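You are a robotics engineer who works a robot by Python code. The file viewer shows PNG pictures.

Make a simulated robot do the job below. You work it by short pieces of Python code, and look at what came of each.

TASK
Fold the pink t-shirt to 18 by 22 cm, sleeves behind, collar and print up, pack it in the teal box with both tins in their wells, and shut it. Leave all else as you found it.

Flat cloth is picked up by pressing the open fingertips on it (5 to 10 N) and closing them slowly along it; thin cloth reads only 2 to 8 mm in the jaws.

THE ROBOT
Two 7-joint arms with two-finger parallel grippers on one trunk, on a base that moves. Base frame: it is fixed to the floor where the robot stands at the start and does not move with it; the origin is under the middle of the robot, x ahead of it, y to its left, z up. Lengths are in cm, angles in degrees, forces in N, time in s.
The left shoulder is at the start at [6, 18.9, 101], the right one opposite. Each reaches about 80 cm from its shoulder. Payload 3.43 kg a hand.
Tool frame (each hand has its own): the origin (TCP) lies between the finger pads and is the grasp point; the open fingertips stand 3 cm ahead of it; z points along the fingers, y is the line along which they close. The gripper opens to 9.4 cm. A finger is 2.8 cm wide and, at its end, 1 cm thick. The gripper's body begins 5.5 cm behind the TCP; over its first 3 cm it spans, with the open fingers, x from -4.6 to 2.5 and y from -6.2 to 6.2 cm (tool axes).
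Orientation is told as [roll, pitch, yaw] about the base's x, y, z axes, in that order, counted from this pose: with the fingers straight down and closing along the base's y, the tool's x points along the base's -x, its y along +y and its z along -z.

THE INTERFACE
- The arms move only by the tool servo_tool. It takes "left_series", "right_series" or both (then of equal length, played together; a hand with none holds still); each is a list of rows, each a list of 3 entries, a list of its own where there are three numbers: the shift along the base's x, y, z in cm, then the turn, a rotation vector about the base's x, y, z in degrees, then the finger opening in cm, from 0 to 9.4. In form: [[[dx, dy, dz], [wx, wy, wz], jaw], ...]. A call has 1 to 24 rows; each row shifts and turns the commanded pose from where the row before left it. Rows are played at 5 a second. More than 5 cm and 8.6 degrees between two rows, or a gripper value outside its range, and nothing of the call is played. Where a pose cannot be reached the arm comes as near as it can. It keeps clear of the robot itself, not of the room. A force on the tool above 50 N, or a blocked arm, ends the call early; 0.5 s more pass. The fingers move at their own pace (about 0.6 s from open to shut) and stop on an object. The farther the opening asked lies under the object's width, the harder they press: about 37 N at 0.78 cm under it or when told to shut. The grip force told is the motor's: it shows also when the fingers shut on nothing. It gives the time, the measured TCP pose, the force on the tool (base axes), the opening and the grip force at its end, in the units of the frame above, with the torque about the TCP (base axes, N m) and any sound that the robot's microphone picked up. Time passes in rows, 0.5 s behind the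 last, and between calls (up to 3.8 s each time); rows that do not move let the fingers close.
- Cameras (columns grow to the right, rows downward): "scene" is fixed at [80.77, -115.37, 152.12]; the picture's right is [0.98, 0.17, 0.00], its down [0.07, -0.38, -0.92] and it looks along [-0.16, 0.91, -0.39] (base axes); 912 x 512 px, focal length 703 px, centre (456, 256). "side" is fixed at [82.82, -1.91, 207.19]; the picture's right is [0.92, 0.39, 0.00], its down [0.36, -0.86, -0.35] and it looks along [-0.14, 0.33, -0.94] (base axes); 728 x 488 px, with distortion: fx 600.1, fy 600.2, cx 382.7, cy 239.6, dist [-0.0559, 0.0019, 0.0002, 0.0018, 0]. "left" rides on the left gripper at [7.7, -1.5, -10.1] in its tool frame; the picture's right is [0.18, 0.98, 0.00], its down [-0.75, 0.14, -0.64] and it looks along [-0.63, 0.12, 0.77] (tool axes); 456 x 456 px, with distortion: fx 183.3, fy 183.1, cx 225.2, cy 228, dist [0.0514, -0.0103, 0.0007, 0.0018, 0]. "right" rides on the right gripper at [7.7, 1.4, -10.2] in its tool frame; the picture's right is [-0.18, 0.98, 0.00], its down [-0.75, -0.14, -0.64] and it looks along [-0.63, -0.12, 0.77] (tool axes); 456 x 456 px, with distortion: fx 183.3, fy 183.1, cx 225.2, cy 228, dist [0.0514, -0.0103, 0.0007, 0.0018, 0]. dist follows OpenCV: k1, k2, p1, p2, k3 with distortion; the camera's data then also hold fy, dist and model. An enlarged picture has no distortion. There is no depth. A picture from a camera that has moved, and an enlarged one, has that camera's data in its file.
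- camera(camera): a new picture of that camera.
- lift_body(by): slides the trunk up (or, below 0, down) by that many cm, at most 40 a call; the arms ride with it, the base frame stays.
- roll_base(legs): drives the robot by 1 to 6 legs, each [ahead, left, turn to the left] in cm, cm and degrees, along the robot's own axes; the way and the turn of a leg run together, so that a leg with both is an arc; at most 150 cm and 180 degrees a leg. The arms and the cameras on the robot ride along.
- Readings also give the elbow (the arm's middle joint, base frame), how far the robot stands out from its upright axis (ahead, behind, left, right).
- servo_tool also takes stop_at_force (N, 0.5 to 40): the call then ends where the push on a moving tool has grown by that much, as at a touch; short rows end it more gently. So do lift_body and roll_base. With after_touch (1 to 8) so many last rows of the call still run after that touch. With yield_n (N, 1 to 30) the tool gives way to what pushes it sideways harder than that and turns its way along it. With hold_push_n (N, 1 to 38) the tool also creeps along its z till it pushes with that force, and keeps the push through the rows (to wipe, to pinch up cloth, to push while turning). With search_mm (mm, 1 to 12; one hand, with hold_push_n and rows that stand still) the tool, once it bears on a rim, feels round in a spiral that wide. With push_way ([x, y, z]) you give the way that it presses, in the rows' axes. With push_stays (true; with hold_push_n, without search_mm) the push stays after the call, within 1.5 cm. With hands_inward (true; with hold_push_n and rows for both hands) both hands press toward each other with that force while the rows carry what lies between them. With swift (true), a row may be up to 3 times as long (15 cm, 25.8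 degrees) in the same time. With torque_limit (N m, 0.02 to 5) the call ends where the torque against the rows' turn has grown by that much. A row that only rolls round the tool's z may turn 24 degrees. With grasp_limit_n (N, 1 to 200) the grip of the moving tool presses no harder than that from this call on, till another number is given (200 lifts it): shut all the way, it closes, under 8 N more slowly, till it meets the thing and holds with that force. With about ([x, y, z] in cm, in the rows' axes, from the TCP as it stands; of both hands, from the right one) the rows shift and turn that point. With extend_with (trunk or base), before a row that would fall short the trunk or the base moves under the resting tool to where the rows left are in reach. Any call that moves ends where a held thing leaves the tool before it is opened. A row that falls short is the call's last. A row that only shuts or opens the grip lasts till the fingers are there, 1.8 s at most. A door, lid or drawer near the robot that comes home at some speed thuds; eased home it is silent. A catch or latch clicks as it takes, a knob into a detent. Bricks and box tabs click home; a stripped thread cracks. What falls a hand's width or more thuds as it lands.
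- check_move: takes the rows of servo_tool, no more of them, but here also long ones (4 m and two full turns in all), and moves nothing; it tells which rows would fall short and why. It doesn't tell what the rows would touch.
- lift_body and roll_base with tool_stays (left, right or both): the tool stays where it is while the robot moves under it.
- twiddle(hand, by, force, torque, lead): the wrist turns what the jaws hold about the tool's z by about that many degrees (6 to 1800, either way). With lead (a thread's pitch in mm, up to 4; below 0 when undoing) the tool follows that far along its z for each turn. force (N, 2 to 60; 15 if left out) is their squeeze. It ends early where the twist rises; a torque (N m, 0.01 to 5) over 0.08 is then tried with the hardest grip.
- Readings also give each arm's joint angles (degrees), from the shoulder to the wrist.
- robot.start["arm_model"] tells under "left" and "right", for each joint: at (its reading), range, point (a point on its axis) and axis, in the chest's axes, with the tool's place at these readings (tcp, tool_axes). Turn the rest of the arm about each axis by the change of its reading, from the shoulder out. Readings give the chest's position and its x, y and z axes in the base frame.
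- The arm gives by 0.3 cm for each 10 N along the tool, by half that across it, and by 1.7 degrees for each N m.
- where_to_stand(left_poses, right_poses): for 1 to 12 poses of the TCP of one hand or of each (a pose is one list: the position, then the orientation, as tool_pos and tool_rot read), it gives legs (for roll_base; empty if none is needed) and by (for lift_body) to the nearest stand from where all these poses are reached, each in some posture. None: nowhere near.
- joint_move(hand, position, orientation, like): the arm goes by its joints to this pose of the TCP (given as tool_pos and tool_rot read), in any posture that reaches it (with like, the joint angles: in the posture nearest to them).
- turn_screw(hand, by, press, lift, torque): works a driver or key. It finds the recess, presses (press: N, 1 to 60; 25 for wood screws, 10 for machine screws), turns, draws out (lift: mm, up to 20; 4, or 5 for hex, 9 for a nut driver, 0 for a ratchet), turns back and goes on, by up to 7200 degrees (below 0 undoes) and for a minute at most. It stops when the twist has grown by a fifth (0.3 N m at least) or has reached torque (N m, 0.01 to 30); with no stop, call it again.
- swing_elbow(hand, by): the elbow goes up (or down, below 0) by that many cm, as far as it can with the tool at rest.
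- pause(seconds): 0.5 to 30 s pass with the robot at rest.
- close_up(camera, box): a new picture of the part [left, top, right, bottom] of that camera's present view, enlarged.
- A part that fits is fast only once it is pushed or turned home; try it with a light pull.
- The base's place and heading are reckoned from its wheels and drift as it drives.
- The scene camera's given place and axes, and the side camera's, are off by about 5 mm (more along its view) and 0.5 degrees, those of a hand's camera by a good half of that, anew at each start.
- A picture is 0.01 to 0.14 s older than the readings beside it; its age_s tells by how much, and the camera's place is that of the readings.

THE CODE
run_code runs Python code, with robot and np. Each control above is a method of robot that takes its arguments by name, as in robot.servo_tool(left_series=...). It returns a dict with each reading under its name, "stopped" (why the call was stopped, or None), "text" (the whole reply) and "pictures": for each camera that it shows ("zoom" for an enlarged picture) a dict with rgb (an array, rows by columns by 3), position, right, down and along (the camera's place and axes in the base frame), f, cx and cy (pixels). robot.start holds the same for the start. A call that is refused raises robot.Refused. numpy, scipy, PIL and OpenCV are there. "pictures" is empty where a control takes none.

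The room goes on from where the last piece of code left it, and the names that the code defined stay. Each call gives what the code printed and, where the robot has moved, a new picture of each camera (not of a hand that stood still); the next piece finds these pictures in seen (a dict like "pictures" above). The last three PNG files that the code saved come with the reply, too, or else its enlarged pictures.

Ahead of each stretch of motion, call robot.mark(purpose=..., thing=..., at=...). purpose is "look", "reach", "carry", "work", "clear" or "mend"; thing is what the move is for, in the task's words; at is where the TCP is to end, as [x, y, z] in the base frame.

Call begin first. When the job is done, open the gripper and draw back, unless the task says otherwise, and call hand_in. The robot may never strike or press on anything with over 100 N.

Request:
begin()

```text
The code runs in /workdir/runs/start0.
time_s: 0.0
left_tool_pos: [23.76, 49.62, 87.53]
left_tool_rot: [-0.2, 0.5, 0.2]
left_contact_force: [0.0, 0.0, 0.0]
left_wrist_torque: [0.0, 0.0, 0.0]
left_grip_width: 9.41
left_finger_force: 0.1
left_joint angles: [59.9, 19.0, 13.0, 111.0, -0.5, 37.3, -59.3]
left_elbow: [14.3, 33.19, 127.6]
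right_tool_pos: [37.94, -34.54, 91.01]
right_tool_rot: [0.2, 0.4, -0.1]
right_contact_force: [0.0, 0.0, 0.0]
right_wrist_torque: [0.0, 0.0, 0.0]
right_grip_width: 9.41
right_finger_force: 0.0
right_joint angles: [26.3, 19.2, 4.7, 113.5, 0.1, 43.1, -26.2]
right_elbow: [19.3, -25.41, 129.11]
trunk travel left (down, up): [-58.2, 40.8]
robot x, y, heading: [0.13, 0.18, 0.1]
stands out: [44.0, 23.0, 56.0, 41.0]
chest position: [0.08, 0.04, 100.97]
chest axes: [[1.0, 0.0, -0.0009], [0.0, 1.0, -0.0004], [0.0009, 0.0004, 1.0]]
at 0 s; pictures: scene, right, left, side
```

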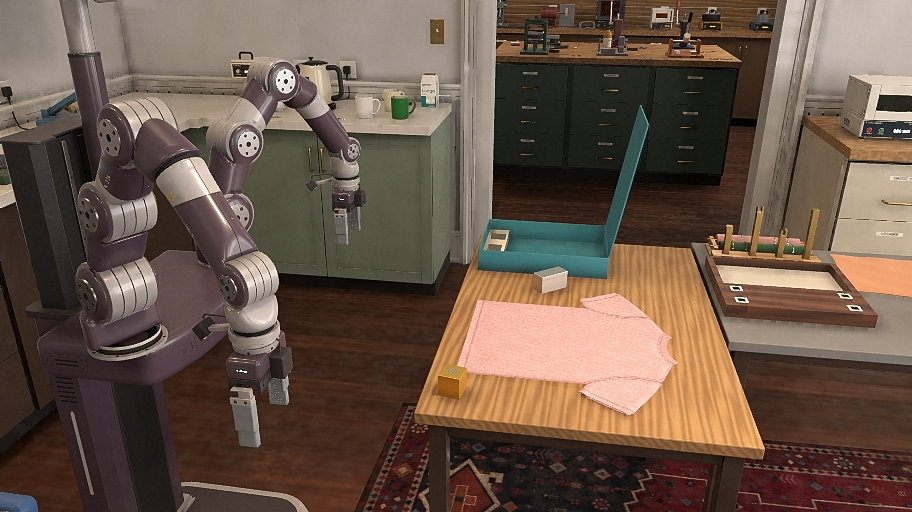

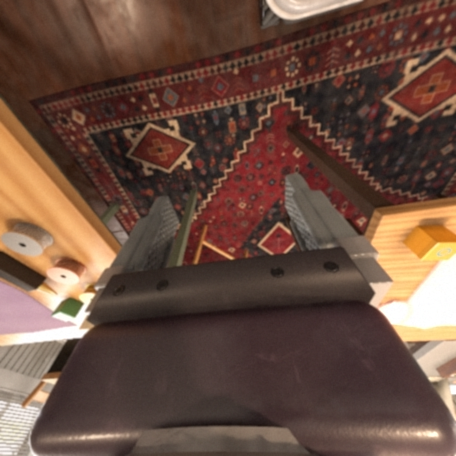

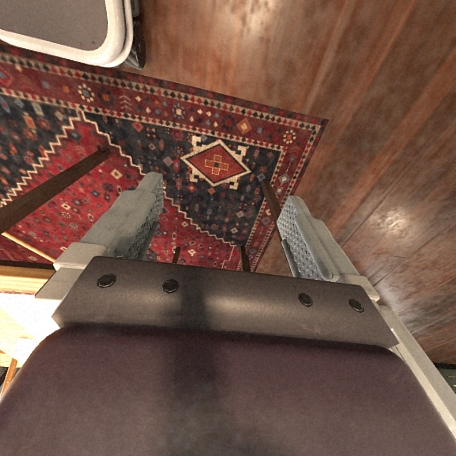

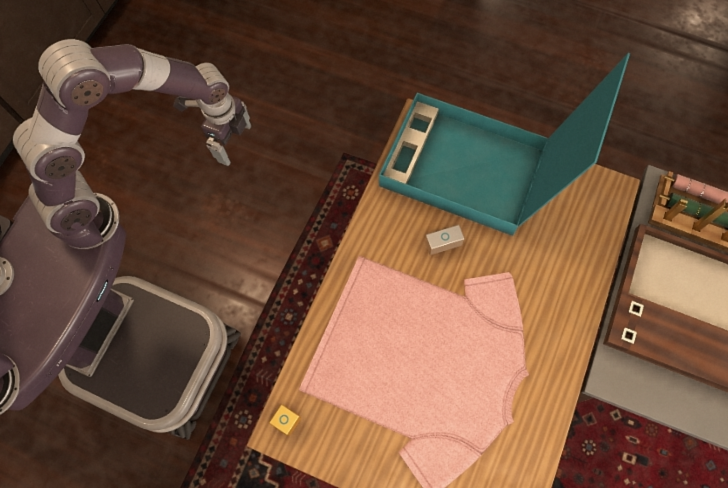

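```python
import numpy as np, cv2, json
from PIL import Image
print(robot.start.keys())
for k,v in robot.start['pictures'].items():
    print(k, {a:(b if a!='rgb' else b.shape) for a,b in v.items()})
print(robot.start['arm_model'])
z1=robot.close_up(camera='side',box=[360,40,650,260])
z2=robot.close_up(camera='side',box=[240,230,560,488])
z3=robot.close_up(camera='scene',box=[450,90,700,310])
for i,z in enumerate([z1,z2,z3]):
    p=z['pictures']['zoom']
    print({a:(b if a!='rgb' else b.shape) for a,b in p.items()})
    Image.fromarray(p['rgb']).save(f'z{i}.png')
```

```text
dict_keys(['stopped', 'text', 'time_s', 'left_tool_pos', 'left_tool_rot', 'left_contact_force', 'left_wrist_torque', 'left_grip_width', 'left_finger_force', 'left_joint angles', 'left_elbow', 'right_tool_pos', 'right_tool_rot', 'right_contact_force', 'right_wrist_torque', 'right_grip_width', 'right_finger_force', 'right_joint angles', 'right_elbow', 'trunk travel left (down, up)', 'robot x, y, heading', 'stands out', 'chest position', 'chest axes', 'pictures', 'arm_model'])
scene {'position': array([  80.77, -115.37,  152.12]), 'right': array([0.9848, 0.1735, 0.    ]), 'down': array([ 0.0674, -0.3823, -0.9216]), 'along': array([-0.1599,  0.9076, -0.3881]), 'f': 703.4, 'cx': 456.0, 'cy': 256.0, 'age_s': 0.019, 'rgb': (512, 912, 3)}
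right {'position': array([ 30.27, -33.17, 101.3 ]), 'right': array([0.1851, 0.9827, 0.0031]), 'down': array([ 0.7572, -0.1447,  0.6369]), 'along': array([ 0.6263, -0.1155, -0.7709]), 'f': 183.3, 'cx': 225.2, 'cy': 228.0, 'fy': 183.1, 'dist': array([ 0.0514, -0.0103,  0.0007,  0.0018,  0.    ]), 'model': 'radial', 'age_s': 0.027, 'rgb': (456, 456, 3)}
left {'position': array([16.16, 48.14, 97.79]), 'right': array([-0.1889,  0.982 , -0.0013]), 'down': array([0.7572, 0.1465, 0.6365]), 'along': array([ 0.6253,  0.1192, -0.7713]), 'f': 183.3, 'cx': 225.2, 'cy': 228.0, 'fy': 183.1, 'dist': array([ 0.0514, -0.0103,  0.0007,  0.0018,  0.    ]), 'model': 'radial', 'age_s': 0.026, 'rgb': (456, 456, 3)}
side {'position': array([ 82.82,  -1.91, 207.19]), 'right': array([0.9211, 0.3892, 0.    ]), 'down': array([ 0.3641, -0.8616, -0.3537]), 'along': array([-0.1377,  0.3258, -0.9354]), 'f': 600.1, 'cx': 382.7, 'cy': 239.6, 'fy': 600.2, 'dist': array([-0.0559,  0.0019,  0.0002,  0.0018,  0.    ]), 'model': 'radial', 'age_s': 0.018, 'rgb': (488, 728, 3)}
{'left': {'at': [59.89, 18.99, 13.02, 111.04, -0.46, 37.3, -59.29], 'range': [[-129.0, 129.0], [-18.0, 155.0], [-26.0, 95.0], [2.0, 147.0], [-164.0, 164.0], [-115.0, 55.0], [-172.0, 172.0]], 'point': [[5.92, 18.84, -9.95], [5.91, 18.84, 0.05], [8.49, 23.3, 15.07], [14.17, 33.12, 26.71], [18.18, 40.02, 21.88], [23.74, 49.59, 7.19], [23.69, 49.58, 0.19]], 'axis': [[-0.0009, -0.0004, 1.0], [-0.8651, 0.5016, -0.0006], [-0.8651, 0.5016, -0.0006], [-0.8651, 0.5016, -0.0006], [-0.3023, -0.5205, 0.7985], [-0.8619, 0.5071, 0.0042], [0.0062, 0.0022, 1.0]], 'slides': [False, False, False, False, False, False, False], 'tcp': [23.61, 49.55, -13.31], 'tool_axes': [[-1.0, -0.0042, 0.0062], [-0.0042, 1.0, -0.0021], [-0.0062, -0.0022, -1.0]]}, 'right': {'at':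 [26.26, 19.18, 4.65, 113.52, 0.09, 43.06, -26.23], 'range': [[-129.0, 129.0], [-18.0, 155.0], [-26.0, 95.0], [2.0, 147.0], [-164.0, 164.0], [-115.0, 55.0], [-172.0, 172.0]], 'point': [[5.92, -18.92, -9.96], [5.91, -18.93, 0.04], [10.57, -21.24, 15.03], [19.16, -25.49, 28.16], [26.71, -29.21, 24.15], [37.89, -34.72, 10.62], [37.86, -34.69, 3.62]], 'axis': [[0.0009, 0.0004, -1.0], [0.4425, 0.8968, 0.0008], [0.4425, 0.8968, 0.0008], [0.4425, 0.8968, 0.0008], [0.6081, -0.2994, -0.7352], [0.4435, 0.8963, 0.0018], [-0.0052, 0.0046, -1.0]], 'slides': [False, False, False, False, False, False, False], 'tcp': [37.79, -34.63, -9.87], 'tool_axes': [[-1.0, 0.0017, 0.0052], [0.0017, 1.0, 0.0046], [-0.0052, 0.0046, -1.0]]}}
{'position': array([ 82.82,  -1.91, 207.19]), 'right': array([0.9211, 0.3892, 0.    ]), 'down': array([ 0.3641, -0.8616, -0.3537]), 'along': array([-0.1377,  0.3258, -0.9354]), 'f': 1303.6, 'cx': 94.2, 'cy': 440.6, 'age_s': 0.018, 'rgb': (485, 728, 3)}
{'position': array([ 82.82,  -1.91, 207.19]), 'right': array([0.9211, 0.3892, 0.    ]), 'down': array([ 0.3641, -0.8616, -0.3537]), 'along': array([-0.1377,  0.3258, -0.9354]), 'f': 1114.4, 'cx': 331.9, 'cy': 17.8, 'age_s': 0.018, 'rgb': (485, 728, 3)}
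{'position': array([  80.77, -115.37,  152.12]), 'right': array([0.9848, 0.1735, 0.    ]), 'down': array([ 0.0674, -0.3823, -0.9216]), 'along': array([-0.1599,  0.9076, -0.3881]), 'f': 1636.9, 'cx': 179.1, 'cy': 386.3, 'age_s': 0.019, 'rgb': (512, 912, 3)}
at 0 s; pictures: z0.png, z1.png, z2.png
```

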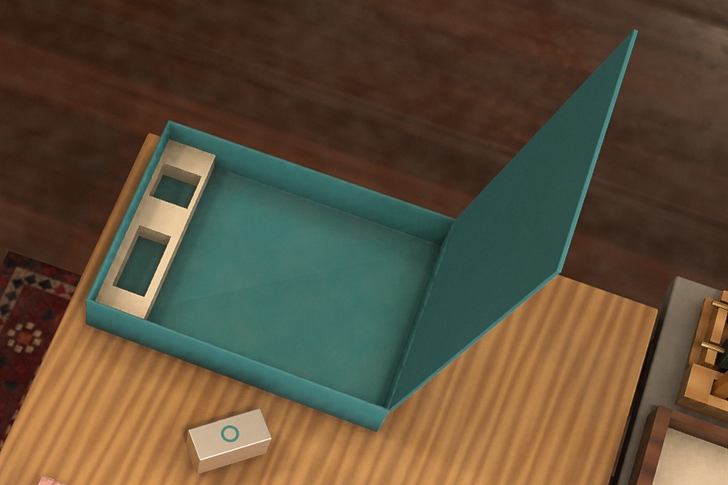

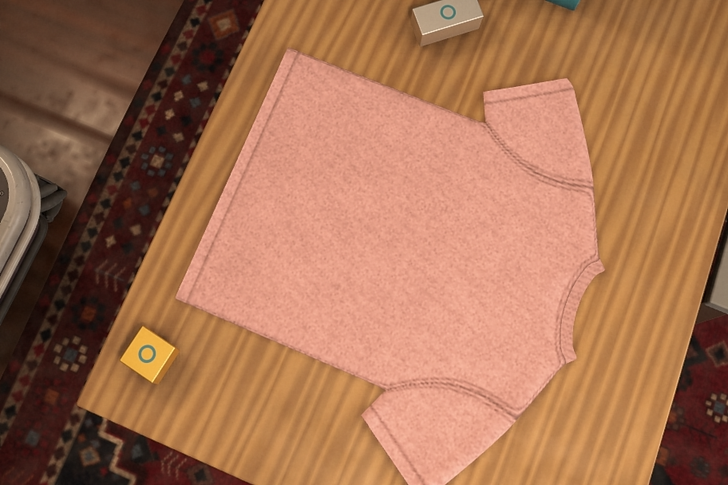

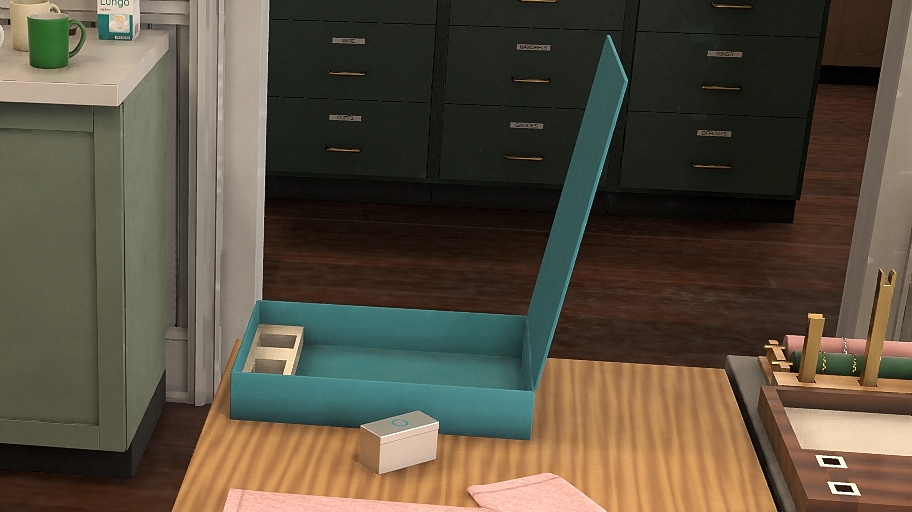

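```python
def ray(p,uv):
    u,v=uv
    if 'dist' in p and p.get('dist') is not None:
        K=np.array([[p['f'],0,p['cx']],[0,p.get('fy',p['f']),p['cy']],[0,0,1]])
        xy=cv2.undistortPoints(np.array([[[u,v]]],float),K,np.array(p['dist'],float))[0,0]
    else:
        xy=np.array([(u-p['cx'])/p['f'],(v-p['cy'])/p['f']])
    d=np.array(p['right'])*xy[0]+np.array(p['down'])*xy[1]+np.array(p['along'])
    return np.array(p['position'],float),d/np.linalg.norm(d)
def onz(p,uv,z):
    o,d=ray(p,uv); return o+d*(z-o[2])/d[2]
def tri(*obs):
    A=np.zeros((3,3));b=np.zeros(3);rs=[]
    for p,uv in obs:
        o,d=ray(p,uv);M=np.eye(3)-np.outer(d,d);A+=M;b+=M@o;rs.append((o,M))
    x=np.linalg.solve(A,b)
    return x,[float(np.linalg.norm(M@(x-o))) for o,M in rs]
def proj(p,X):
    X=np.atleast_2d(np.array(X,float))-np.array(p['position'])
    c=np.stack([X@np.array(p['right']),X@np.array(p['down']),X@np.array(p['along'])],1)
    if p.get('dist') is not None:
        K=np.array([[p['f'],0,p['cx']],[0,p.get('fy',p['f']),p['cy']],[0,0,1]])
        return cv2.projectPoints(c,np.zeros(3),np.zeros(3),K,np.array(p['dist'],float))[0][:,0]
    return np.stack([c[:,0]/c[:,2]*p['f']+p['cx'],c[:,1]/c[:,2]*p['f']+p['cy']],1)
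np.set_printoptions(precision=2,suppress=True)
S0=robot.start['pictures']['scene'];D0=robot.start['pictures']['side']
P1=z1['pictures']['zoom'];P2=z2['pictures']['zoom'];P3=z3['pictures']['zoom']
P4=robot.close_up(camera='scene',box=[410,250,770,460])['pictures']['zoom']
Image.fromarray(P4['rgb']).save('z4.png')
print('box near-left top',tri((P1,(87,301)),(P3,(231,373))))
print('box near-left bot',tri((P1,(86,323)),(P3,(230,418))))
print('box near-right top',tri((P1,(388,409)),(P3,(535,391))))
print('box near-right bot',tri((P1,(377,431)),(P3,(530,439))))
print('box far-left top',tri((P1,(169,121)),(P3,(258,300))))
print('box far-right top',tri((P1,(455,219)),(P3,(528,316))))
print('lid near',tri((P1,(562,273)),(P3,(628,80))))
print('lid far',tri((P1,(636,30)),(P3,(610,35))))
print('table c1',tri((D0,(247,444)),(S0,(415,413))))
print('table c2',tri((D0,(640,179)),(S0,(691,247))))
print('hemL',tri((D0,(360,257)),(S0,(478,300))))
print('hemR',tri((D0,(301,388)),(S0,(457,370))))
```

```text
box near-left top (array([56.83, 56.77, 80.56]), [0.3395986246809414, 0.33959862468093])
box near-left bot (array([56.72, 56.82, 74.9 ]), [0.2795981201705266, 0.27959812017053864])
box near-right top (array([90.94, 57.41, 80.62]), [0.21604849042016736, 0.21604849042018445])
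box near-right bot (array([90.95, 57.21, 74.81]), [0.3027979839074751, 0.3027979839074778])
box far-left top (array([56.62, 81.47, 80.7 ]), [0.24255163013025846, 0.2425516301302916])
box far-right top (array([90.64, 82.01, 80.54]), [0.1903948732304223, 0.1903948732304841])
lid near (array([ 97.48,  57.19, 115.91]), [0.3146943949701673, 0.3146943949701405])
lid far (array([ 97.13,  82.25, 115.81]), [0.15716923721644455, 0.1571692372164473])
table c1 (array([54.61, -9.41, 74.62]), [0.22374860420592094, 0.223748604205909])
table c2 (array([115.48,  83.65,  74.98]), [0.20272792589388214, 0.20272792589388958])
hemL (array([59.71, 38.02, 75.16]), [0.48693009339931437, 0.4869300933993113])
hemR (array([60.06,  5.6 , 75.21]), [0.3941397274117859, 0.39413972741177966])
at 0 s; pictures: z4.png
```

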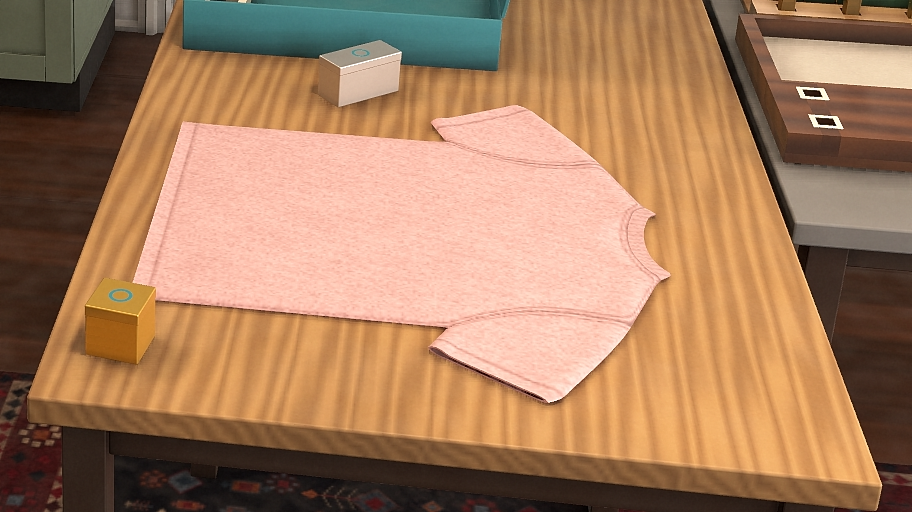

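```python
pts={'hemL':((289,49),(183,122)),'hemR':((176,298),None),'pitL':((486,123),(447,141)),'slLin':((484,92),(432,121)),'slLout':((570,78),(520,105)),
'shL':((594,189),(599,164)),'neckL':((597,259),(638,205)),'colL':((605,270),(655,215)),'colR':((577,359),(670,276)),'neckR':((560,364),(657,281)),'shR':((517,417),(629,325)),
'pitR':((387,388),(448,327)),'slRin':((362,413),(429,349)),'slRout':(None,(553,403))}
for k,(a,b) in pts.items():
    s=k+' '
    if a: s+='side %s '%onz(P2,a,75.2)
    if b: s+='scene %s '%onz(P4,b,75.2)
    if a and b: s+=str(tri((P2,a),(P4,b))[0])
    print(s)
for c in [(28,397),(881,483)]: print(onz(P4,c,74.9))
Z={}
Z['wells']=robot.close_up(camera='side',box=[370,90,490,200])['pictures']['zoom']
Z['wt']=robot.close_up(camera='side',box=[400,205,500,275])['pictures']['zoom']
Z['yt']=robot.close_up(camera='side',box=[235,385,335,455])['pictures']['zoom']
for k in ['wells','wt','yt']: Image.fromarray(Z[k]['rgb']).save(k+'.png')
```

```text
hemL side [60.07 38.12 75.2 ] scene [59.23 38.03 75.2 ] [59.63 38.15 75.09]
hemR side [60.27  5.14 75.2 ] 
pitL side [86.1  38.73 75.2 ] scene [85.41 38.39 75.2 ] [85.76 38.8  75.  ]
slLin side [84.51 42.35 75.2 ] scene [83.9  42.61 75.2 ] [84.2  42.3  75.35]
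slLout side [93.71 48.2  75.2 ] scene [92.75 47.91 75.2 ] [93.25 48.27 75.05]
shL side [100.81  36.09  75.2 ] scene [99.77 36.01 75.2 ] [100.29  36.11  75.19]
neckL side [103.72  28.34  75.2 ] scene [102.69  28.4   75.2 ] [103.19  28.34  75.28]
colL side [104.97  27.49  75.2 ] scene [104.02  26.76  75.2 ] [104.6   27.6   74.79]
colR side [105.12  16.76  75.2 ] scene [104.18  16.18  75.2 ] [104.74  16.83  74.87]
neckR side [103.52  15.49  75.2 ] scene [103.01  15.17  75.2 ] [103.31  15.53  75.01]
shR side [100.93   8.26  75.2 ] scene [100.08   7.85  75.2 ] [100.55   8.3   74.95]
pitR side [86.43  5.46 75.2 ] scene [85.67  5.02 75.2 ] [86.06  5.49 74.9 ]
slRin side [84.85  1.92 75.2 ] scene [84.21  1.59 75.2 ] [84.53  1.93 74.97]
slRout scene [93.49 -4.03 75.2 ] 
[54.36 -9.73 74.9 ]
[115.79  -9.26  74.9 ]
at 0 s; pictures: wells.png, wt.png, yt.png
```

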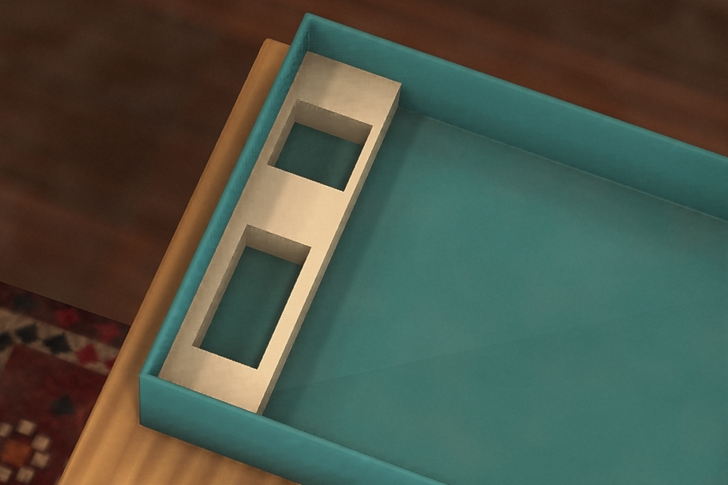

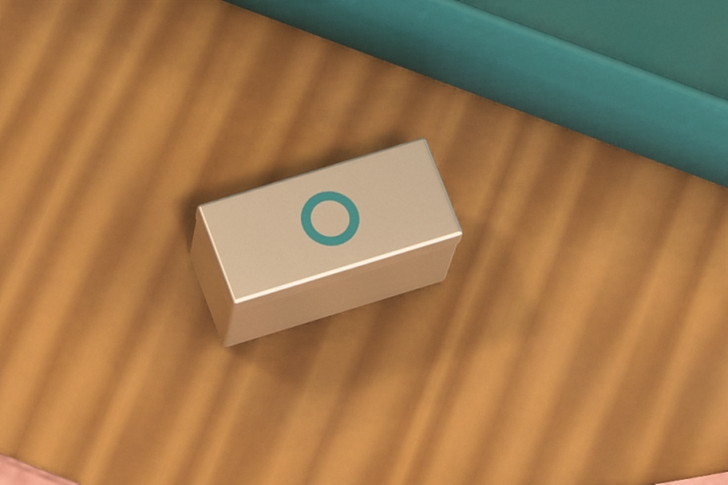

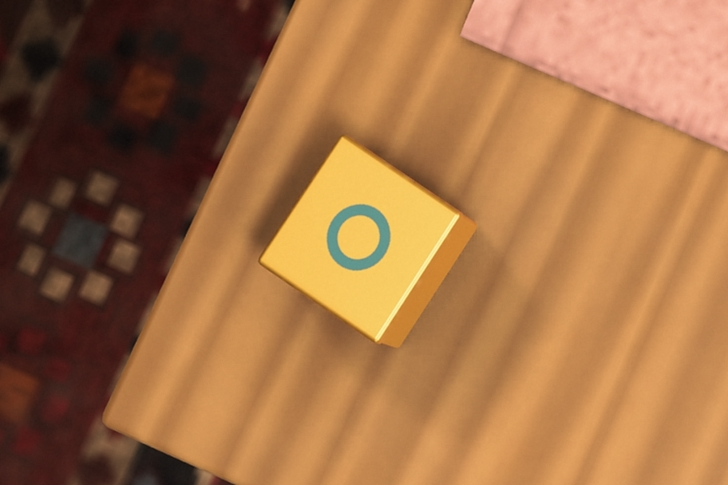

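```python
Z['wells_s']=robot.close_up(camera='scene',box=[440,205,592,290])['pictures']['zoom']
Z['wt_s']=robot.close_up(camera='scene',box=[480,240,632,325])['pictures']['zoom']
Z['yt_s']=robot.close_up(camera='scene',box=[390,345,542,430])['pictures']['zoom']
for k in ['wells_s','wt_s','yt_s']: Image.fromarray(Z[k]['rgb']).save(k+'.png')
```

```text
at 0 s; pictures: wells_s.png, wt_s.png, yt_s.png
```

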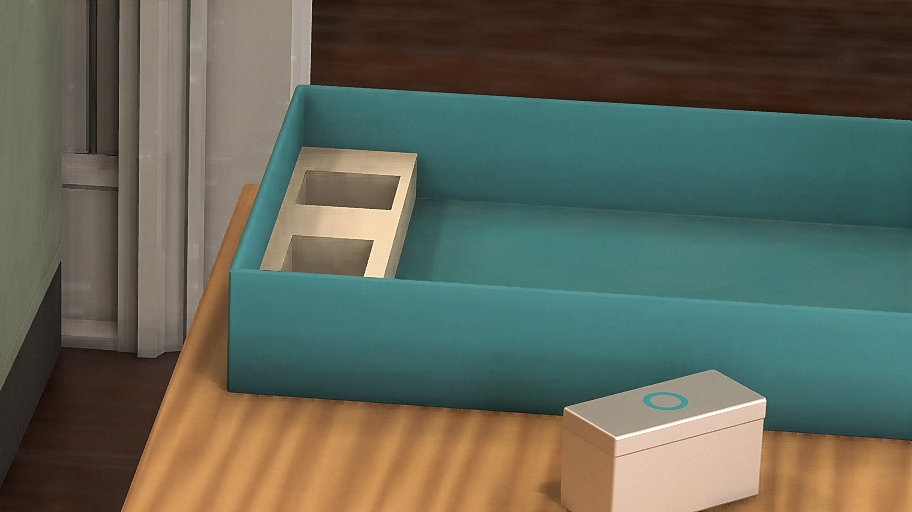

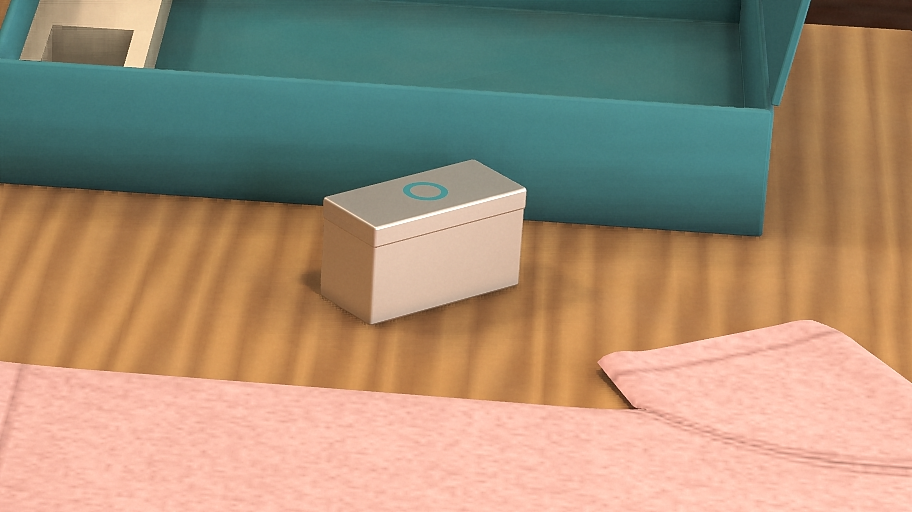

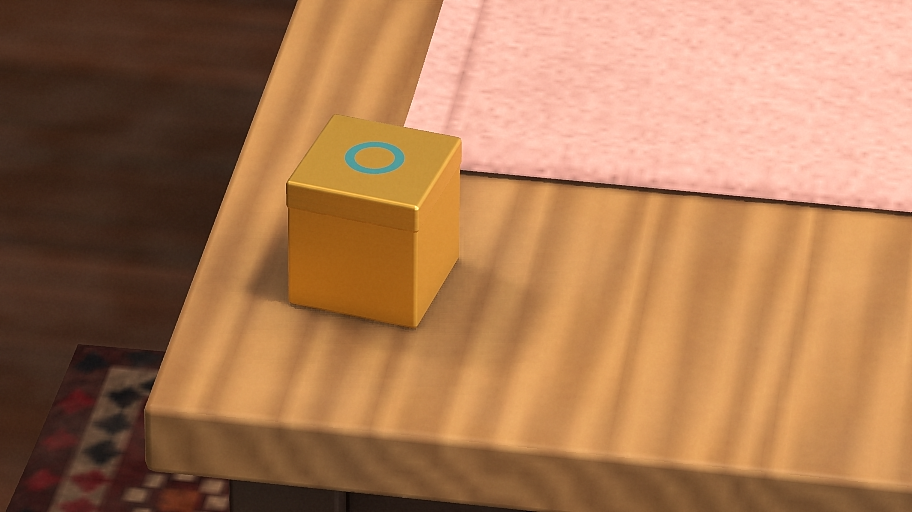

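```python
def T(k,a,b): 
    x,e=tri((Z[k],a),(Z[k+'_s'],b)); return x
wt=np.array([T('wt',(198,206),(324,198)),T('wt',(426,138),(473,159)),T('wt',(463,235),(527,188)),T('wt',(236,303),(376,230))])
print('white tin',wt,wt.mean(0)); print('bottom',T('wt',(226,347),(371,324)),T('wt',(444,280),(518,284)))
yt=np.array([T('yt',(343,136),(335,114)),T('yt',(461,213),(462,137)),T('yt',(378,344),(417,209)),T('yt',(258,262),(286,181))])
print('yellow tin',yt,yt.mean(0)); print('bottom',T('yt',(398,348),(416,327)))
print('insert',T('wells',(308,51),(302,147)),T('wells',(402,84),(417,153)))
print('sq',T('wells',(299,99),(306,170)),T('wells',(373,125),(400,176)),T('wells',(344,191),(391,210)),T('wells',(267,165),(295,204)))
print('rect',T('wells',(247,224),(291,235)),T('wells',(311,247),(374,240)))
for z in [77.6]:
    sq=np.array([onz(Z['wells'],p,z) for p in [(299,99),(373,125),(344,191),(267,165)]]);print(sq,sq.mean(0))
    rc=np.array([onz(Z['wells'],p,z) for p in [(247,224),(311,247),(257,369),(192,346)]]);print(rc,rc.mean(0))
    print(np.array([onz(Z['wells'],p,z) for p in [(308,51),(402,84),(257,412),(158,377)]]))
for k,pp in [('wt',[(198,206),(426,138),(463,235),(236,303)]),('yt',[(343,136),(461,213),(378,344),(258,262)])]:
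    q=np.array([onz(Z[k],p,79.3) for p in pp]);print(q,q.mean(0))
    e=np.roll(q,-1,0)-q;print(np.linalg.norm(e,axis=1),np.degrees(np.arctan2(e[:,1],e[:,0])))
```

```text
white tin [[72.36 47.62 79.26]
 [78.41 52.81 79.27]
 [80.76 50.04 79.31]
 [74.72 44.97 79.16]] [76.56 48.86 79.25]
bottom [74.72 44.95 74.85] [80.66 50.09 74.79]
yellow tin [[58.62  0.7  79.49]
 [62.91  0.06 79.48]
 [62.22 -4.32 79.45]
 [57.88 -3.61 79.56]] [60.41 -1.79 79.49]
bottom [62.17 -4.26 75.04]
insert [56.89 81.29 77.45] [62.68 81.29 77.51]
sq [57.56 78.09 77.46] [62.15 78.13 77.45] [62.22 73.45 77.47] [57.58 73.3  77.52]
rect [57.94 69.34 77.49] [61.85 69.36 77.51]
[[57.94 77.99 77.6 ]
 [62.47 78.03 77.6 ]
 [62.53 73.37 77.6 ]
 [57.89 73.24 77.6 ]] [60.21 75.66 77.6 ]
[[58.29 69.27 77.6 ]
 [62.14 69.31 77.6 ]
 [62.23 61.07 77.6 ]
 [58.39 60.99 77.6 ]] [60.26 65.16 77.6 ]
[[57.22 81.18 77.6 ]
 [63.02 81.22 77.6 ]
 [63.21 58.65 77.6 ]
 [57.41 58.5  77.6 ]]
[[72.67 47.6  79.3 ]
 [78.75 52.8  79.3 ]
 [81.07 50.04 79.3 ]
 [75.06 44.91 79.3 ]] [76.89 48.84 79.3 ]
[8.   3.6  7.9  3.59] [  40.51  -49.95 -139.58  131.67]
[[58.9   0.72 79.3 ]
 [63.2   0.09 79.3 ]
 [62.55 -4.29 79.3 ]
 [58.17 -3.59 79.3 ]] [60.71 -1.77 79.3 ]
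[4.35 4.43 4.44 4.37] [ -8.41 -98.44 170.83  80.41]
at 0 s; pictures: none, as the robot has not moved
```

```python
Z['base']=robot.close_up(camera='side',box=[0,170,330,470])['pictures']['zoom']
Z['base_s']=robot.close_up(camera='scene',box=[0,230,500,512])['pictures']['zoom']
Z['col']=robot.close_up(camera='side',box=[440,340,560,460])['pictures']['zoom']
for k in ['base','base_s','col']: Image.fromarray(Z[k]['rgb']).save(k+'.png')
```

```text
at 0 s; pictures: base.png, base_s.png, col.png
```

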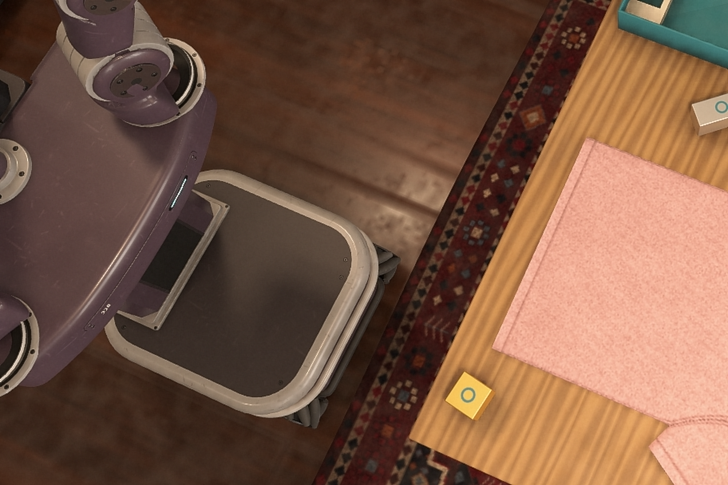

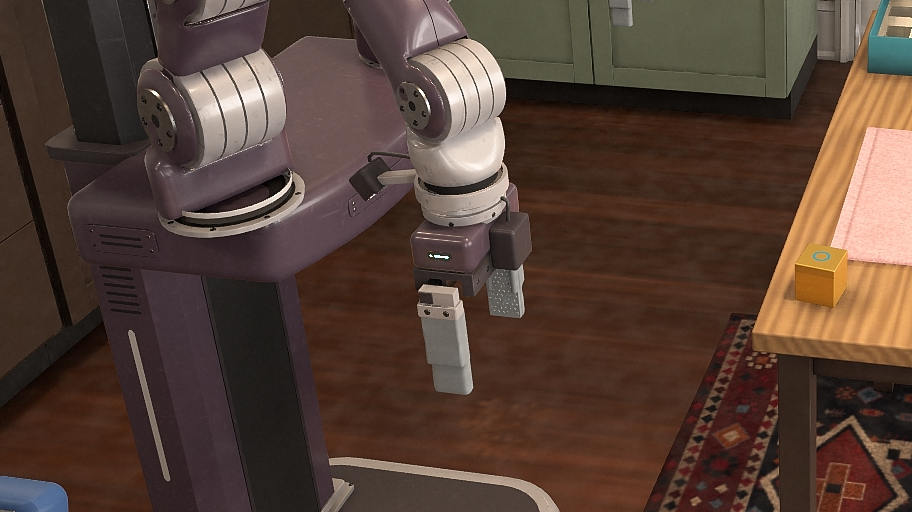

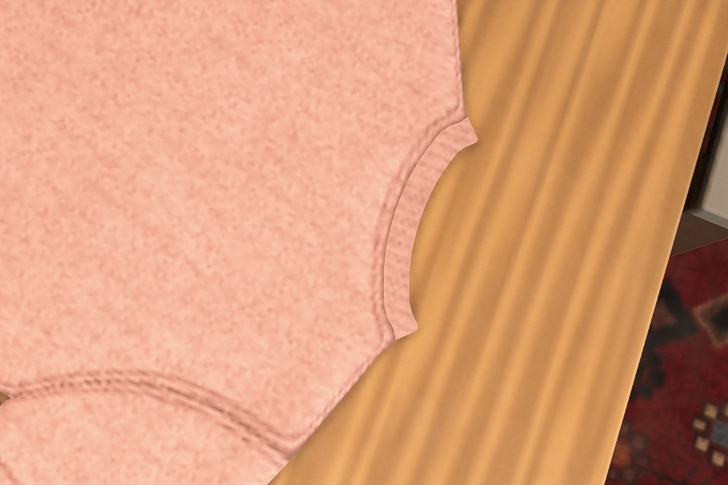

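```python
B=Z['base'];Bs=Z['base_s']
print('col corner',tri((B,(228,207)),(Bs,(353,485))))
print('led',tri((B,(103,309)),(Bs,(355,208))))
for z in [20,25,30]:
    print(z,[onz(B,p,z) for p in [(228,207),(157,330),(220,172),(350,215),(375,270),(310,400),(265,415),(140,365)]])
print('wheels',[onz(B,p,6) for p in [(400,259),(316,428)]])
print('chest front',[onz(B,p,86) for p in [(218,105),(185,205),(110,335),(40,387)]])
print('chest low', [onz(Bs,(275,280),z) for z in (80,82,84)])
print('leg',[onz(Bs,p,71.5) for p in [(778,357),(812,359)]])
print(robot.where_to_stand(left_poses=[[[62,7,78],[0,0,0]],[[93,46,78],[0,0,0]],[[100,29,78],[0,0,90]]],right_poses=[[[93,-2,78],[0,0,0]],[[62,37,78],[0,0,0]],[[100,15,78],[0,0,-90]]])['text'])
```

```text
col corner (array([-8.74, 11.89, 26.19]), [0.39166981175265697, 0.3916698117526497])
led (array([ 13.3 , -10.6 ,  85.52]), [0.5262029123194427, 0.5262029123194125])
20 [array([-11.43,  12.43,  20.  ]), array([-11.17, -14.39,  20.  ]), array([-16.91,  18.26,  20.  ]), array([12.45, 20.69, 20.  ]), array([22.54, 12.68, 20.  ]), array([ 22.98, -14.22,  20.  ]), array([ 16.46, -19.94,  20.  ]), array([-10.53, -21.34,  20.  ])]
25 [array([-8.91, 12.05, 25.  ]), array([ -8.66, -14.06,  25.  ]), array([-14.24,  17.72,  25.  ]), array([14.33, 20.09, 25.  ]), array([24.15, 12.29, 25.  ]), array([ 24.57, -13.89,  25.  ]), array([ 18.24, -19.46,  25.  ]), array([ -8.04, -20.82,  25.  ])]
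30 [array([-6.39, 11.67, 30.  ]), array([ -6.15, -13.73,  30.  ]), array([-11.58,  17.18,  30.  ]), array([16.21, 19.49, 30.  ]), array([25.76, 11.9 , 30.  ]), array([ 26.17, -13.56,  30.  ]), array([ 20.01, -18.97,  30.  ]), array([ -5.55, -20.31,  30.  ])]
wheels [array([21.88, 17.99,  6.  ]), array([ 22.34, -19.44,   6.  ])]
chest front [array([12.88, 19.38, 86.  ]), array([16.39,  5.39, 86.  ]), array([ 16.83, -12.84,  86.  ]), array([ 12.42, -21.58,  86.  ])]
chest low [array([  6.33, -16.45,  80.  ]), array([  8.39, -19.19,  82.  ]), array([ 10.46, -21.93,  84.  ])]
leg [array([56.78, -8.87, 71.5 ]), array([60.3 , -8.59, 71.5 ])]
Traceback (most recent call last):
  File "code7", line 11, in <module>
    print(robot.where_to_stand(left_poses=[[[62,7,78],[0,0,0]],[[93,46,78],[0,0,0]],[[100,29,78],[0,0,90]]],right_poses=[[[93,-2,78],[0,0,0]],[[62,37,78],[0,0,0]],[[100,15,78],[0,0,-90]]])['text'])
          ~~~~~~~~~~~~~~~~~~~~^^^^^^^^^^^^^^^^^^^^^^^^^^^^^^^^^^^^^^^^^^^^^^^^^^^^^^^^^^^^^^^^^^^^^^^^^^^^^^^^^^^^^^^^^^^^^^^^^^^^^^^^^^^^^^^^^^^^^^^^^^^^^^^^^^^^^^^^^^^^^^^^^^^^^^^^^^^^^^
Refused: a pose must be a list of 6 entries
at 0 s; pictures: none, as the robot has not moved
```

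```python
from scipy.spatial.transform import Rotation as Rot, Slerp
R0=np.diag([-1.,1,-1])
def Rrpy(rpy): return Rot.from_euler('xyz',rpy,degrees=True)
last=dict(robot.start)
def upd(r):
    global last
    last=r if 'left_tool_pos' in r and 'right_tool_pos' in r else {**last,**r}
    return r
def cur(h): return np.array(last[h+'_tool_pos'],float),Rrpy(last[h+'_tool_rot'])
def asR(r): return r if isinstance(r,Rot) else Rrpy(r)
def rows_abs(h,way,start=None):
    p,R=start if start is not None else cur(h); out=[]
    for q,r,j in way:
        q=np.array(q,float);Rq=asR(r)
        out.append([[float(v) for v in q-p],[float(v) for v in (Rq*R.inv()).as_rotvec(degrees=True)],float(j)])
        p,R=q,Rq
    return out
def chk(L=None,Rr=None,off=(0,0,0)):
    off=np.array(off,float);kw={}
    if L: kw['left_series']=rows_abs('left',[(np.array(q)-off,r,j) for q,r,j in L])
    if Rr: kw['right_series']=rows_abs('right',[(np.array(q)-off,r,j) for q,r,j in Rr])
    try: return robot.check_move(**kw)['text']
    except robot.Refused as e: return 'REFUSED '+str(e)
z0=[0,0,0]
def foldway(x,y0,yf,n=4,h=0.75):
    r=y0-yf
    return [((x,yf+r*np.cos(a),78+abs(r)*h*np.sin(a)+a/np.pi*1.0),z0,0) for a in np.linspace(0,np.pi,n+1)]
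for off in [(34,22,0),(34,22,10),(34,26,10),(34,30,10),(32,26,5)]:
    L=[((85,55,90),z0,4),((93,44.6,82),z0,4)]+foldway(93,42.8,30.9)
    Rr=[((70,10,90),z0,4),((62,36.5,82),z0,4)]+foldway(62,35,30.9)
    print(off,chk(L,Rr,off));print()
```

```text
(34, 22, 0) left hand would fall short: row 2, 4, 5, 6, 7 (row 2: the arm would meet the other arm; short by 0.9 cm and 0.0 degrees; no clear posture reaches the last pose from here; it does with the base 10.0 cm ahead and 0.0 to the left; it does with the tool turned by [0.0, -15.0, 0.0] degrees about the base axes; with extend_with the robot looks for a place from which the rows are in reach)

(34, 22, 10) left hand would fall short: row 6, 7 (row 6: the arm would meet the other arm; short by 4.9 cm and 0.0 degrees; no clear posture reaches the last pose from here; it does with the base 10.0 cm ahead and 0.0 to the left; it does with the tool turned by [0.0, -15.0, 0.0] degrees about the base axes; with extend_with the robot looks for a place from which the rows are in reach)

(34, 26, 10) left hand would fall short: row 6, 7 (row 6: joint 6 at its end (1 is at the shoulder); short by 7.3 cm and 0.0 degrees; no clear posture reaches the last pose from here; it does with the base 10.0 cm ahead and 0.0 to the left; it does with the tool turned by [0.0, -30.0, 0.0] degrees about the base axes; with extend_with the robot looks for a place from which the rows are in reach)

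(34, 30, 10) left hand would fall short: row 5, 6, 7 (row 5: joint 6 at its end (1 is at the shoulder); short by 2.3 cm and 0.0 degrees; no clear posture reaches the last pose from here; it does with the base 10.0 cm ahead and 0.0 to the left; it does with the tool turned by [0.0, -30.0, 0.0] degrees about the base axes; with extend_with the robot looks for a place from which the rows are in reach)

(32, 26, 5) left hand would fall short: row 4, 5, 6, 7 (row 4: joint 6 at its end (1 is at the shoulder); short by 2.6 cm and 0.0 degrees; no clear posture reaches the last pose from here; it does with the base 10.0 cm ahead and 0.0 to the left; it does with the tool turned by [0.0, -30.0, 0.0] degrees about the base axes; with extend_with the robot looks for a place from which the rows are in reach)
at 0 s; pictures: scene, side
```

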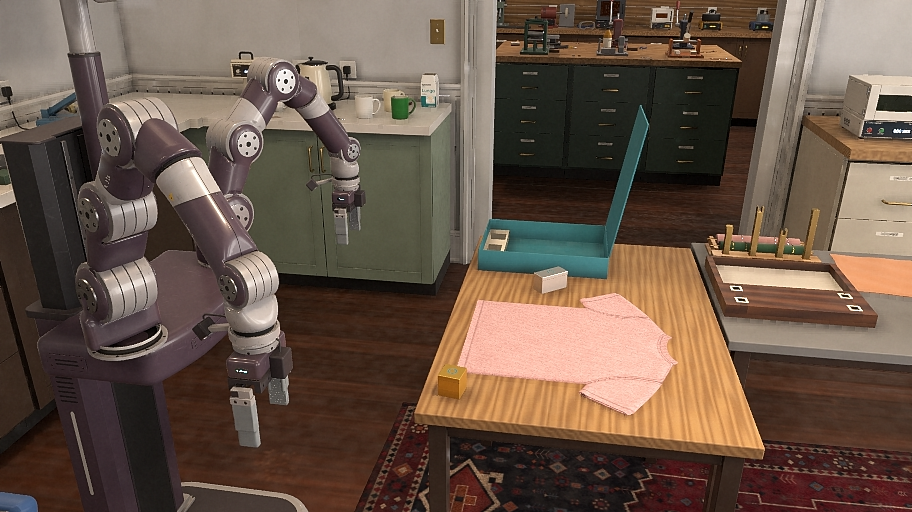

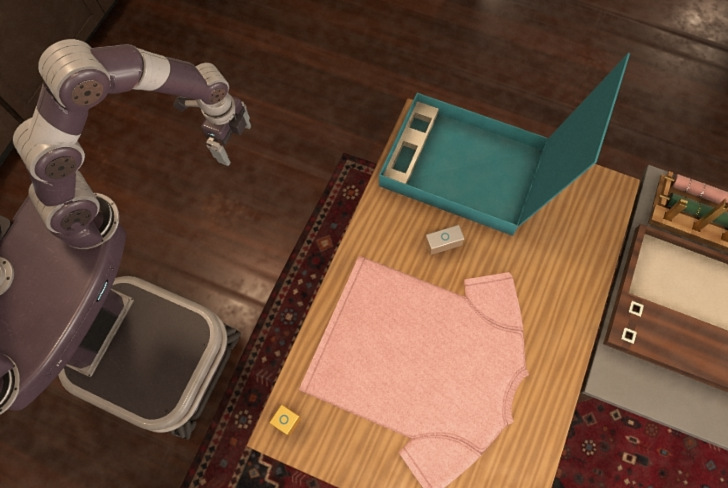

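```python
def chk(L=None,Rr=None,off=(0,0,0),th=0):
    bx,by,bt=last['robot x, y, heading']
    Rt=Rot.from_euler('z',bt-th,degrees=True);kw={}
    def tf(w): return [(Rt.apply(np.array(q,float)-np.array(off,float))+[bx,by,0],Rt*asR(r),j) for q,r,j in w]
    if L: kw['left_series']=rows_abs('left',tf(L))
    if Rr: kw['right_series']=rows_abs('right',tf(Rr))
    try: return robot.check_move(**kw)['text']
    except robot.Refused as e: return 'REFUSED '+str(e)
def foldway(x,y0,yf,n=4,h=0.75,pitch=0,yaw=0):
    r=y0-yf
    return [((x,yf+r*np.cos(a),78+abs(r)*h*np.sin(a)+a/np.pi*1.0),[0,pitch*a/np.pi,yaw],0) for a in np.linspace(0,np.pi,n+1)]
import re
def short(t): return ' | '.join(re.sub(r'; no clear.*|; another.*','',l)[:150] for l in t.split('\n'))
for off in [(35,22,5),(35,22,10),(35,22,15),(37,22,10),(37,22,15),(37,22,20),(35,26,10),(37,26,15),(39,22,20),(39,22,25)]:
    L=[((85,55,90),z0,4),((93,44.6,82),z0,4)]+foldway(93,42.8,30.9,pitch=-20)
    Rr=[((70,10,90),z0,4),((62,36.5,82),z0,4)]+foldway(62,35,30.9)
    print(off,short(chk(L,Rr,off)))
```

```text
(35, 22, 5) left hand would fall short: row 6, 7 (row 6: the arm would meet the other arm; short by 0.4 cm and 0.0 degrees
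(35, 22, 10) left hand would fall short: row 6, 7 (row 6: the arm would meet the other arm; short by 5.5 cm and 4.0 degrees
(35, 22, 15) left hand would fall short: row 6, 7 (row 6: the arm would meet the other arm; short by 8.1 cm and 5.0 degrees
(37, 22, 10) left hand would fall short: row 6, 7 (row 6: the arm would meet the other arm; short by 7.4 cm and 5.0 degrees | right hand would fall short: row 2, 3, 4, 5, 6 (row 2: the arm would meet the robot's body; short by 5.4 cm and 0.0 degrees
(37, 22, 15) left hand would fall short: row 6, 7 (row 6: the arm would meet the other arm; short by 8.7 cm and 5.0 degrees
(37, 22, 20) left hand would fall short: row 2, 6, 7 (row 2: the arm would meet the other arm; short by 1.0 cm and 0.0 degrees
(35, 26, 10) left hand would fall short: row 6, 7 (row 6: the arm would meet the other arm; short by 5.0 cm and 3.0 degrees
(37, 26, 15) left hand would fall short: row 6, 7 (row 6: the arm would meet the other arm; short by 4.2 cm and 2.0 degrees
(39, 22, 20) left hand would fall short: row 4, 5, 6 (row 4: the arm would meet the other arm; short by 1.6 cm and 1.0 degrees
(39, 22, 25) every row is in reach
at 0 s; pictures: scene, side
```

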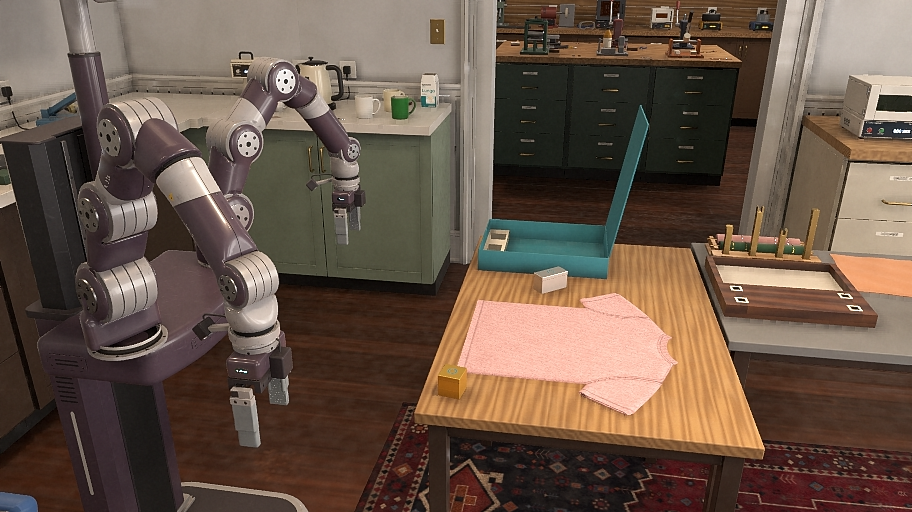

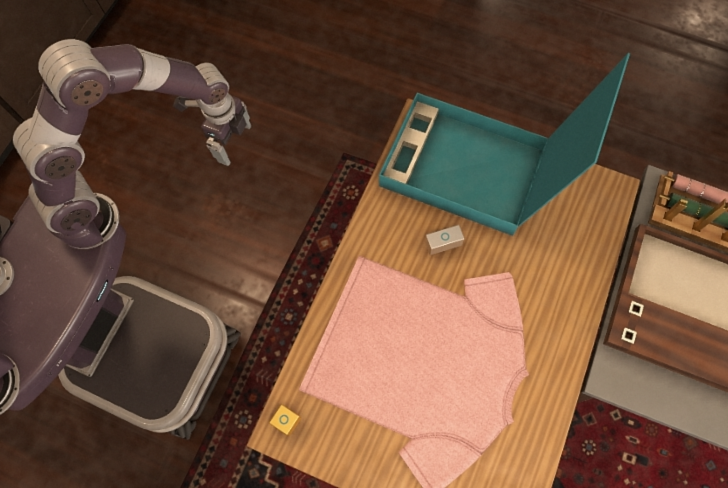

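```python
def foldway(x,y0,yf,n=4,h=0.75,pitch=0,yaw=0,roll=0):
    r=y0-yf
    return [((x,yf+r*np.cos(a),78+abs(r)*h*np.sin(a)+a/np.pi*1.0),[roll*a/np.pi,pitch*a/np.pi,yaw],0) for a in np.linspace(0,np.pi,n+1)]
def halfway(y,yaw,x0=97.5,xf=82.2,n=4,h=.8,roll=0):
    r=x0-xf
    return [((xf+r*np.cos(a),y,78+abs(r)*h*np.sin(a)+a/np.pi*2.0),Rrpy([roll,0,0])*Rrpy([0,0,yaw]),0) for a in np.linspace(0,np.pi,n+1)]
for off in [(40,22,25),(42,22,25),(42,22,28),(44,22,25),(44,22,30),(42,22,32),(46,22,30)]:
    L=[((85,55,90),z0,4),((93,44.6,82),z0,4)]+foldway(93,42.8,30.9,pitch=-10)
    Rr=[((70,10,90),z0,4),((62,36.5,82),z0,4)]+foldway(62,35,30.9,roll=15)
    print(off,'L',short(chk(L,Rr,off)))
    Rr=[((85,-11,90),z0,4),((93.5,-0.8,82),z0,4)]+foldway(93.5,1,12.9,pitch=-10)
    L=[((70,34,90),z0,4),((62,7.3,82),z0,4)]+foldway(62,8.8,12.9,roll=-15)
    print(off,'R',short(chk(L,Rr,off)))
    L=[((85,45,90),[0,0,-45],4),((100,28.5,82),[0,0,-90],4)]+halfway(28.5,-90)
    Rr=[((85,0,90),[0,0,45],4),((100,15.3,82),[0,0,90],4)]+halfway(15.3,90)
    print(off,'H',short(chk(L,Rr,off)))
```

```text
(40, 22, 25) L left hand would fall short: row 2 (row 2: the arm would meet the other arm; short by 1.6 cm and 0.0 degrees
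(40, 22, 25) R every row is in reach
(40, 22, 25) H left hand would fall short: row 2 (row 2: joint 6 at its end (1 is at the shoulder); short by 1.0 cm and 2.0 degrees | right hand would fall short: row 2, 3 (row 2: joint 6 at its end (1 is at the shoulder); short by 1.1 cm and 2.0 degrees
(42, 22, 25) L left hand would fall short: row 2, 3 (row 2: the arm would meet the other arm; short by 0.7 cm and 0.0 degrees | right hand would fall short: row 2, 3 (row 2: the arm would meet the other arm; short by 1.1 cm and 0.0 degrees
(42, 22, 25) R left hand would fall short: row 2, 3, 4, 5 (row 2: the arm would meet the robot's body; short by 0.5 cm and 0.0 degrees
(42, 22, 25) H every row is in reach
(42, 22, 28) L left hand would fall short: row 3 (row 3: the arm would meet the other arm; short by 3.0 cm and 0.0 degrees | right hand would fall short: row 2, 3 (row 2: the arm would meet the other arm; short by 0.8 cm and 0.0 degrees
(42, 22, 28) R left hand would fall short: row 2, 3, 4 (row 2: the arm would meet the other arm; short by 0.5 cm and 0.0 degrees | right hand would fall short: row 3 (row 3: the arm would meet the other arm; short by 2.2 cm and 0.0 degrees
(42, 22, 28) H left hand would fall short: row 3 (row 3: the arm would meet the robot's body; short by 4.7 cm and 0.0 degrees | right hand would fall short: row 2, 3 (row 2: joint 6 at its end (1 is at the shoulder); short by 0.4 cm and 1.0 degrees
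(44, 22, 25) L left hand would fall short: row 3, 4 (row 3: the arm would meet the other arm; short by 0.8 cm and 0.0 degrees | right hand would fall short: row 2, 3, 4 (row 2: the arm would meet the robot's body; short by 5.4 cm and 0.0 degrees; the last pose is in reach with 
(44, 22, 25) R left hand would fall short: row 1, 2, 3, 4, 5, 6, 7 (row 1: the arm would meet the robot's body; short by 15.5 cm and 0.0 degrees; the last pose is in
(44, 22, 25) H every row is in reach
(44, 22, 30) L left hand would fall short: row 3, 4, 6, 7 (row 3: the arm would meet the other arm; short by 4.4 cm and 0.0 degrees | right hand would fall short: row 2, 3, 7 (row 2: the arm would meet the other arm; short by 5.0 cm and 0.0 degrees
(44, 22, 30) R left hand would fall short: row 2, 3 (row 2: the arm would meet the robot's body; short by 4.4 cm and 0.0 degrees | right hand would fall short: row 3 (row 3: the arm would meet the other arm; short by 3.4 cm and 0.0 degrees
(44, 22, 30) H every row is in reach
(42, 22, 32) L left hand would fall short: row 3 (row 3: the arm would meet the other arm; short by 2.9 cm and 0.0 degrees | right hand would fall short: row 2, 3 (row 2: the arm would meet the other arm; short by 1.8 cm and 0.0 degrees
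(42, 22, 32) R left hand would fall short: row 2, 3 (row 2: the arm would meet the robot's body; short by 2.3 cm and 0.0 degrees
(42, 22, 32) H left hand would fall short: row 2, 3 (row 2: the arm is stretched; short by 2.7 cm and 5.0 degrees | right hand would fall short: row 2, 3 (row 2: the arm is stretched; short by 2.8 cm and 5.0 degrees
(46, 22, 30) L left hand would fall short: row 4 (row 4: the arm would meet the other arm; short by 4.8 cm and 1.0 degrees | right hand would fall short: row 2, 3, 4 (row 2: the arm would meet the robot's body; short by 10.2 cm and 0.0 degrees; the last pose is in reach with
(46, 22, 30) R left hand would fall short: row 2, 3, 4, 5 (row 2: the arm would meet the robot's body; short by 10.0 cm and 0.0 degrees; the last pose is in reach wi | right hand would fall short: row 5, 6, 7 (row 5: the arm would meet the other arm; short by 5.6 cm and 1.0 degrees
(46, 22, 30) H every row is in reach
at 0 s; pictures: scene, side
```

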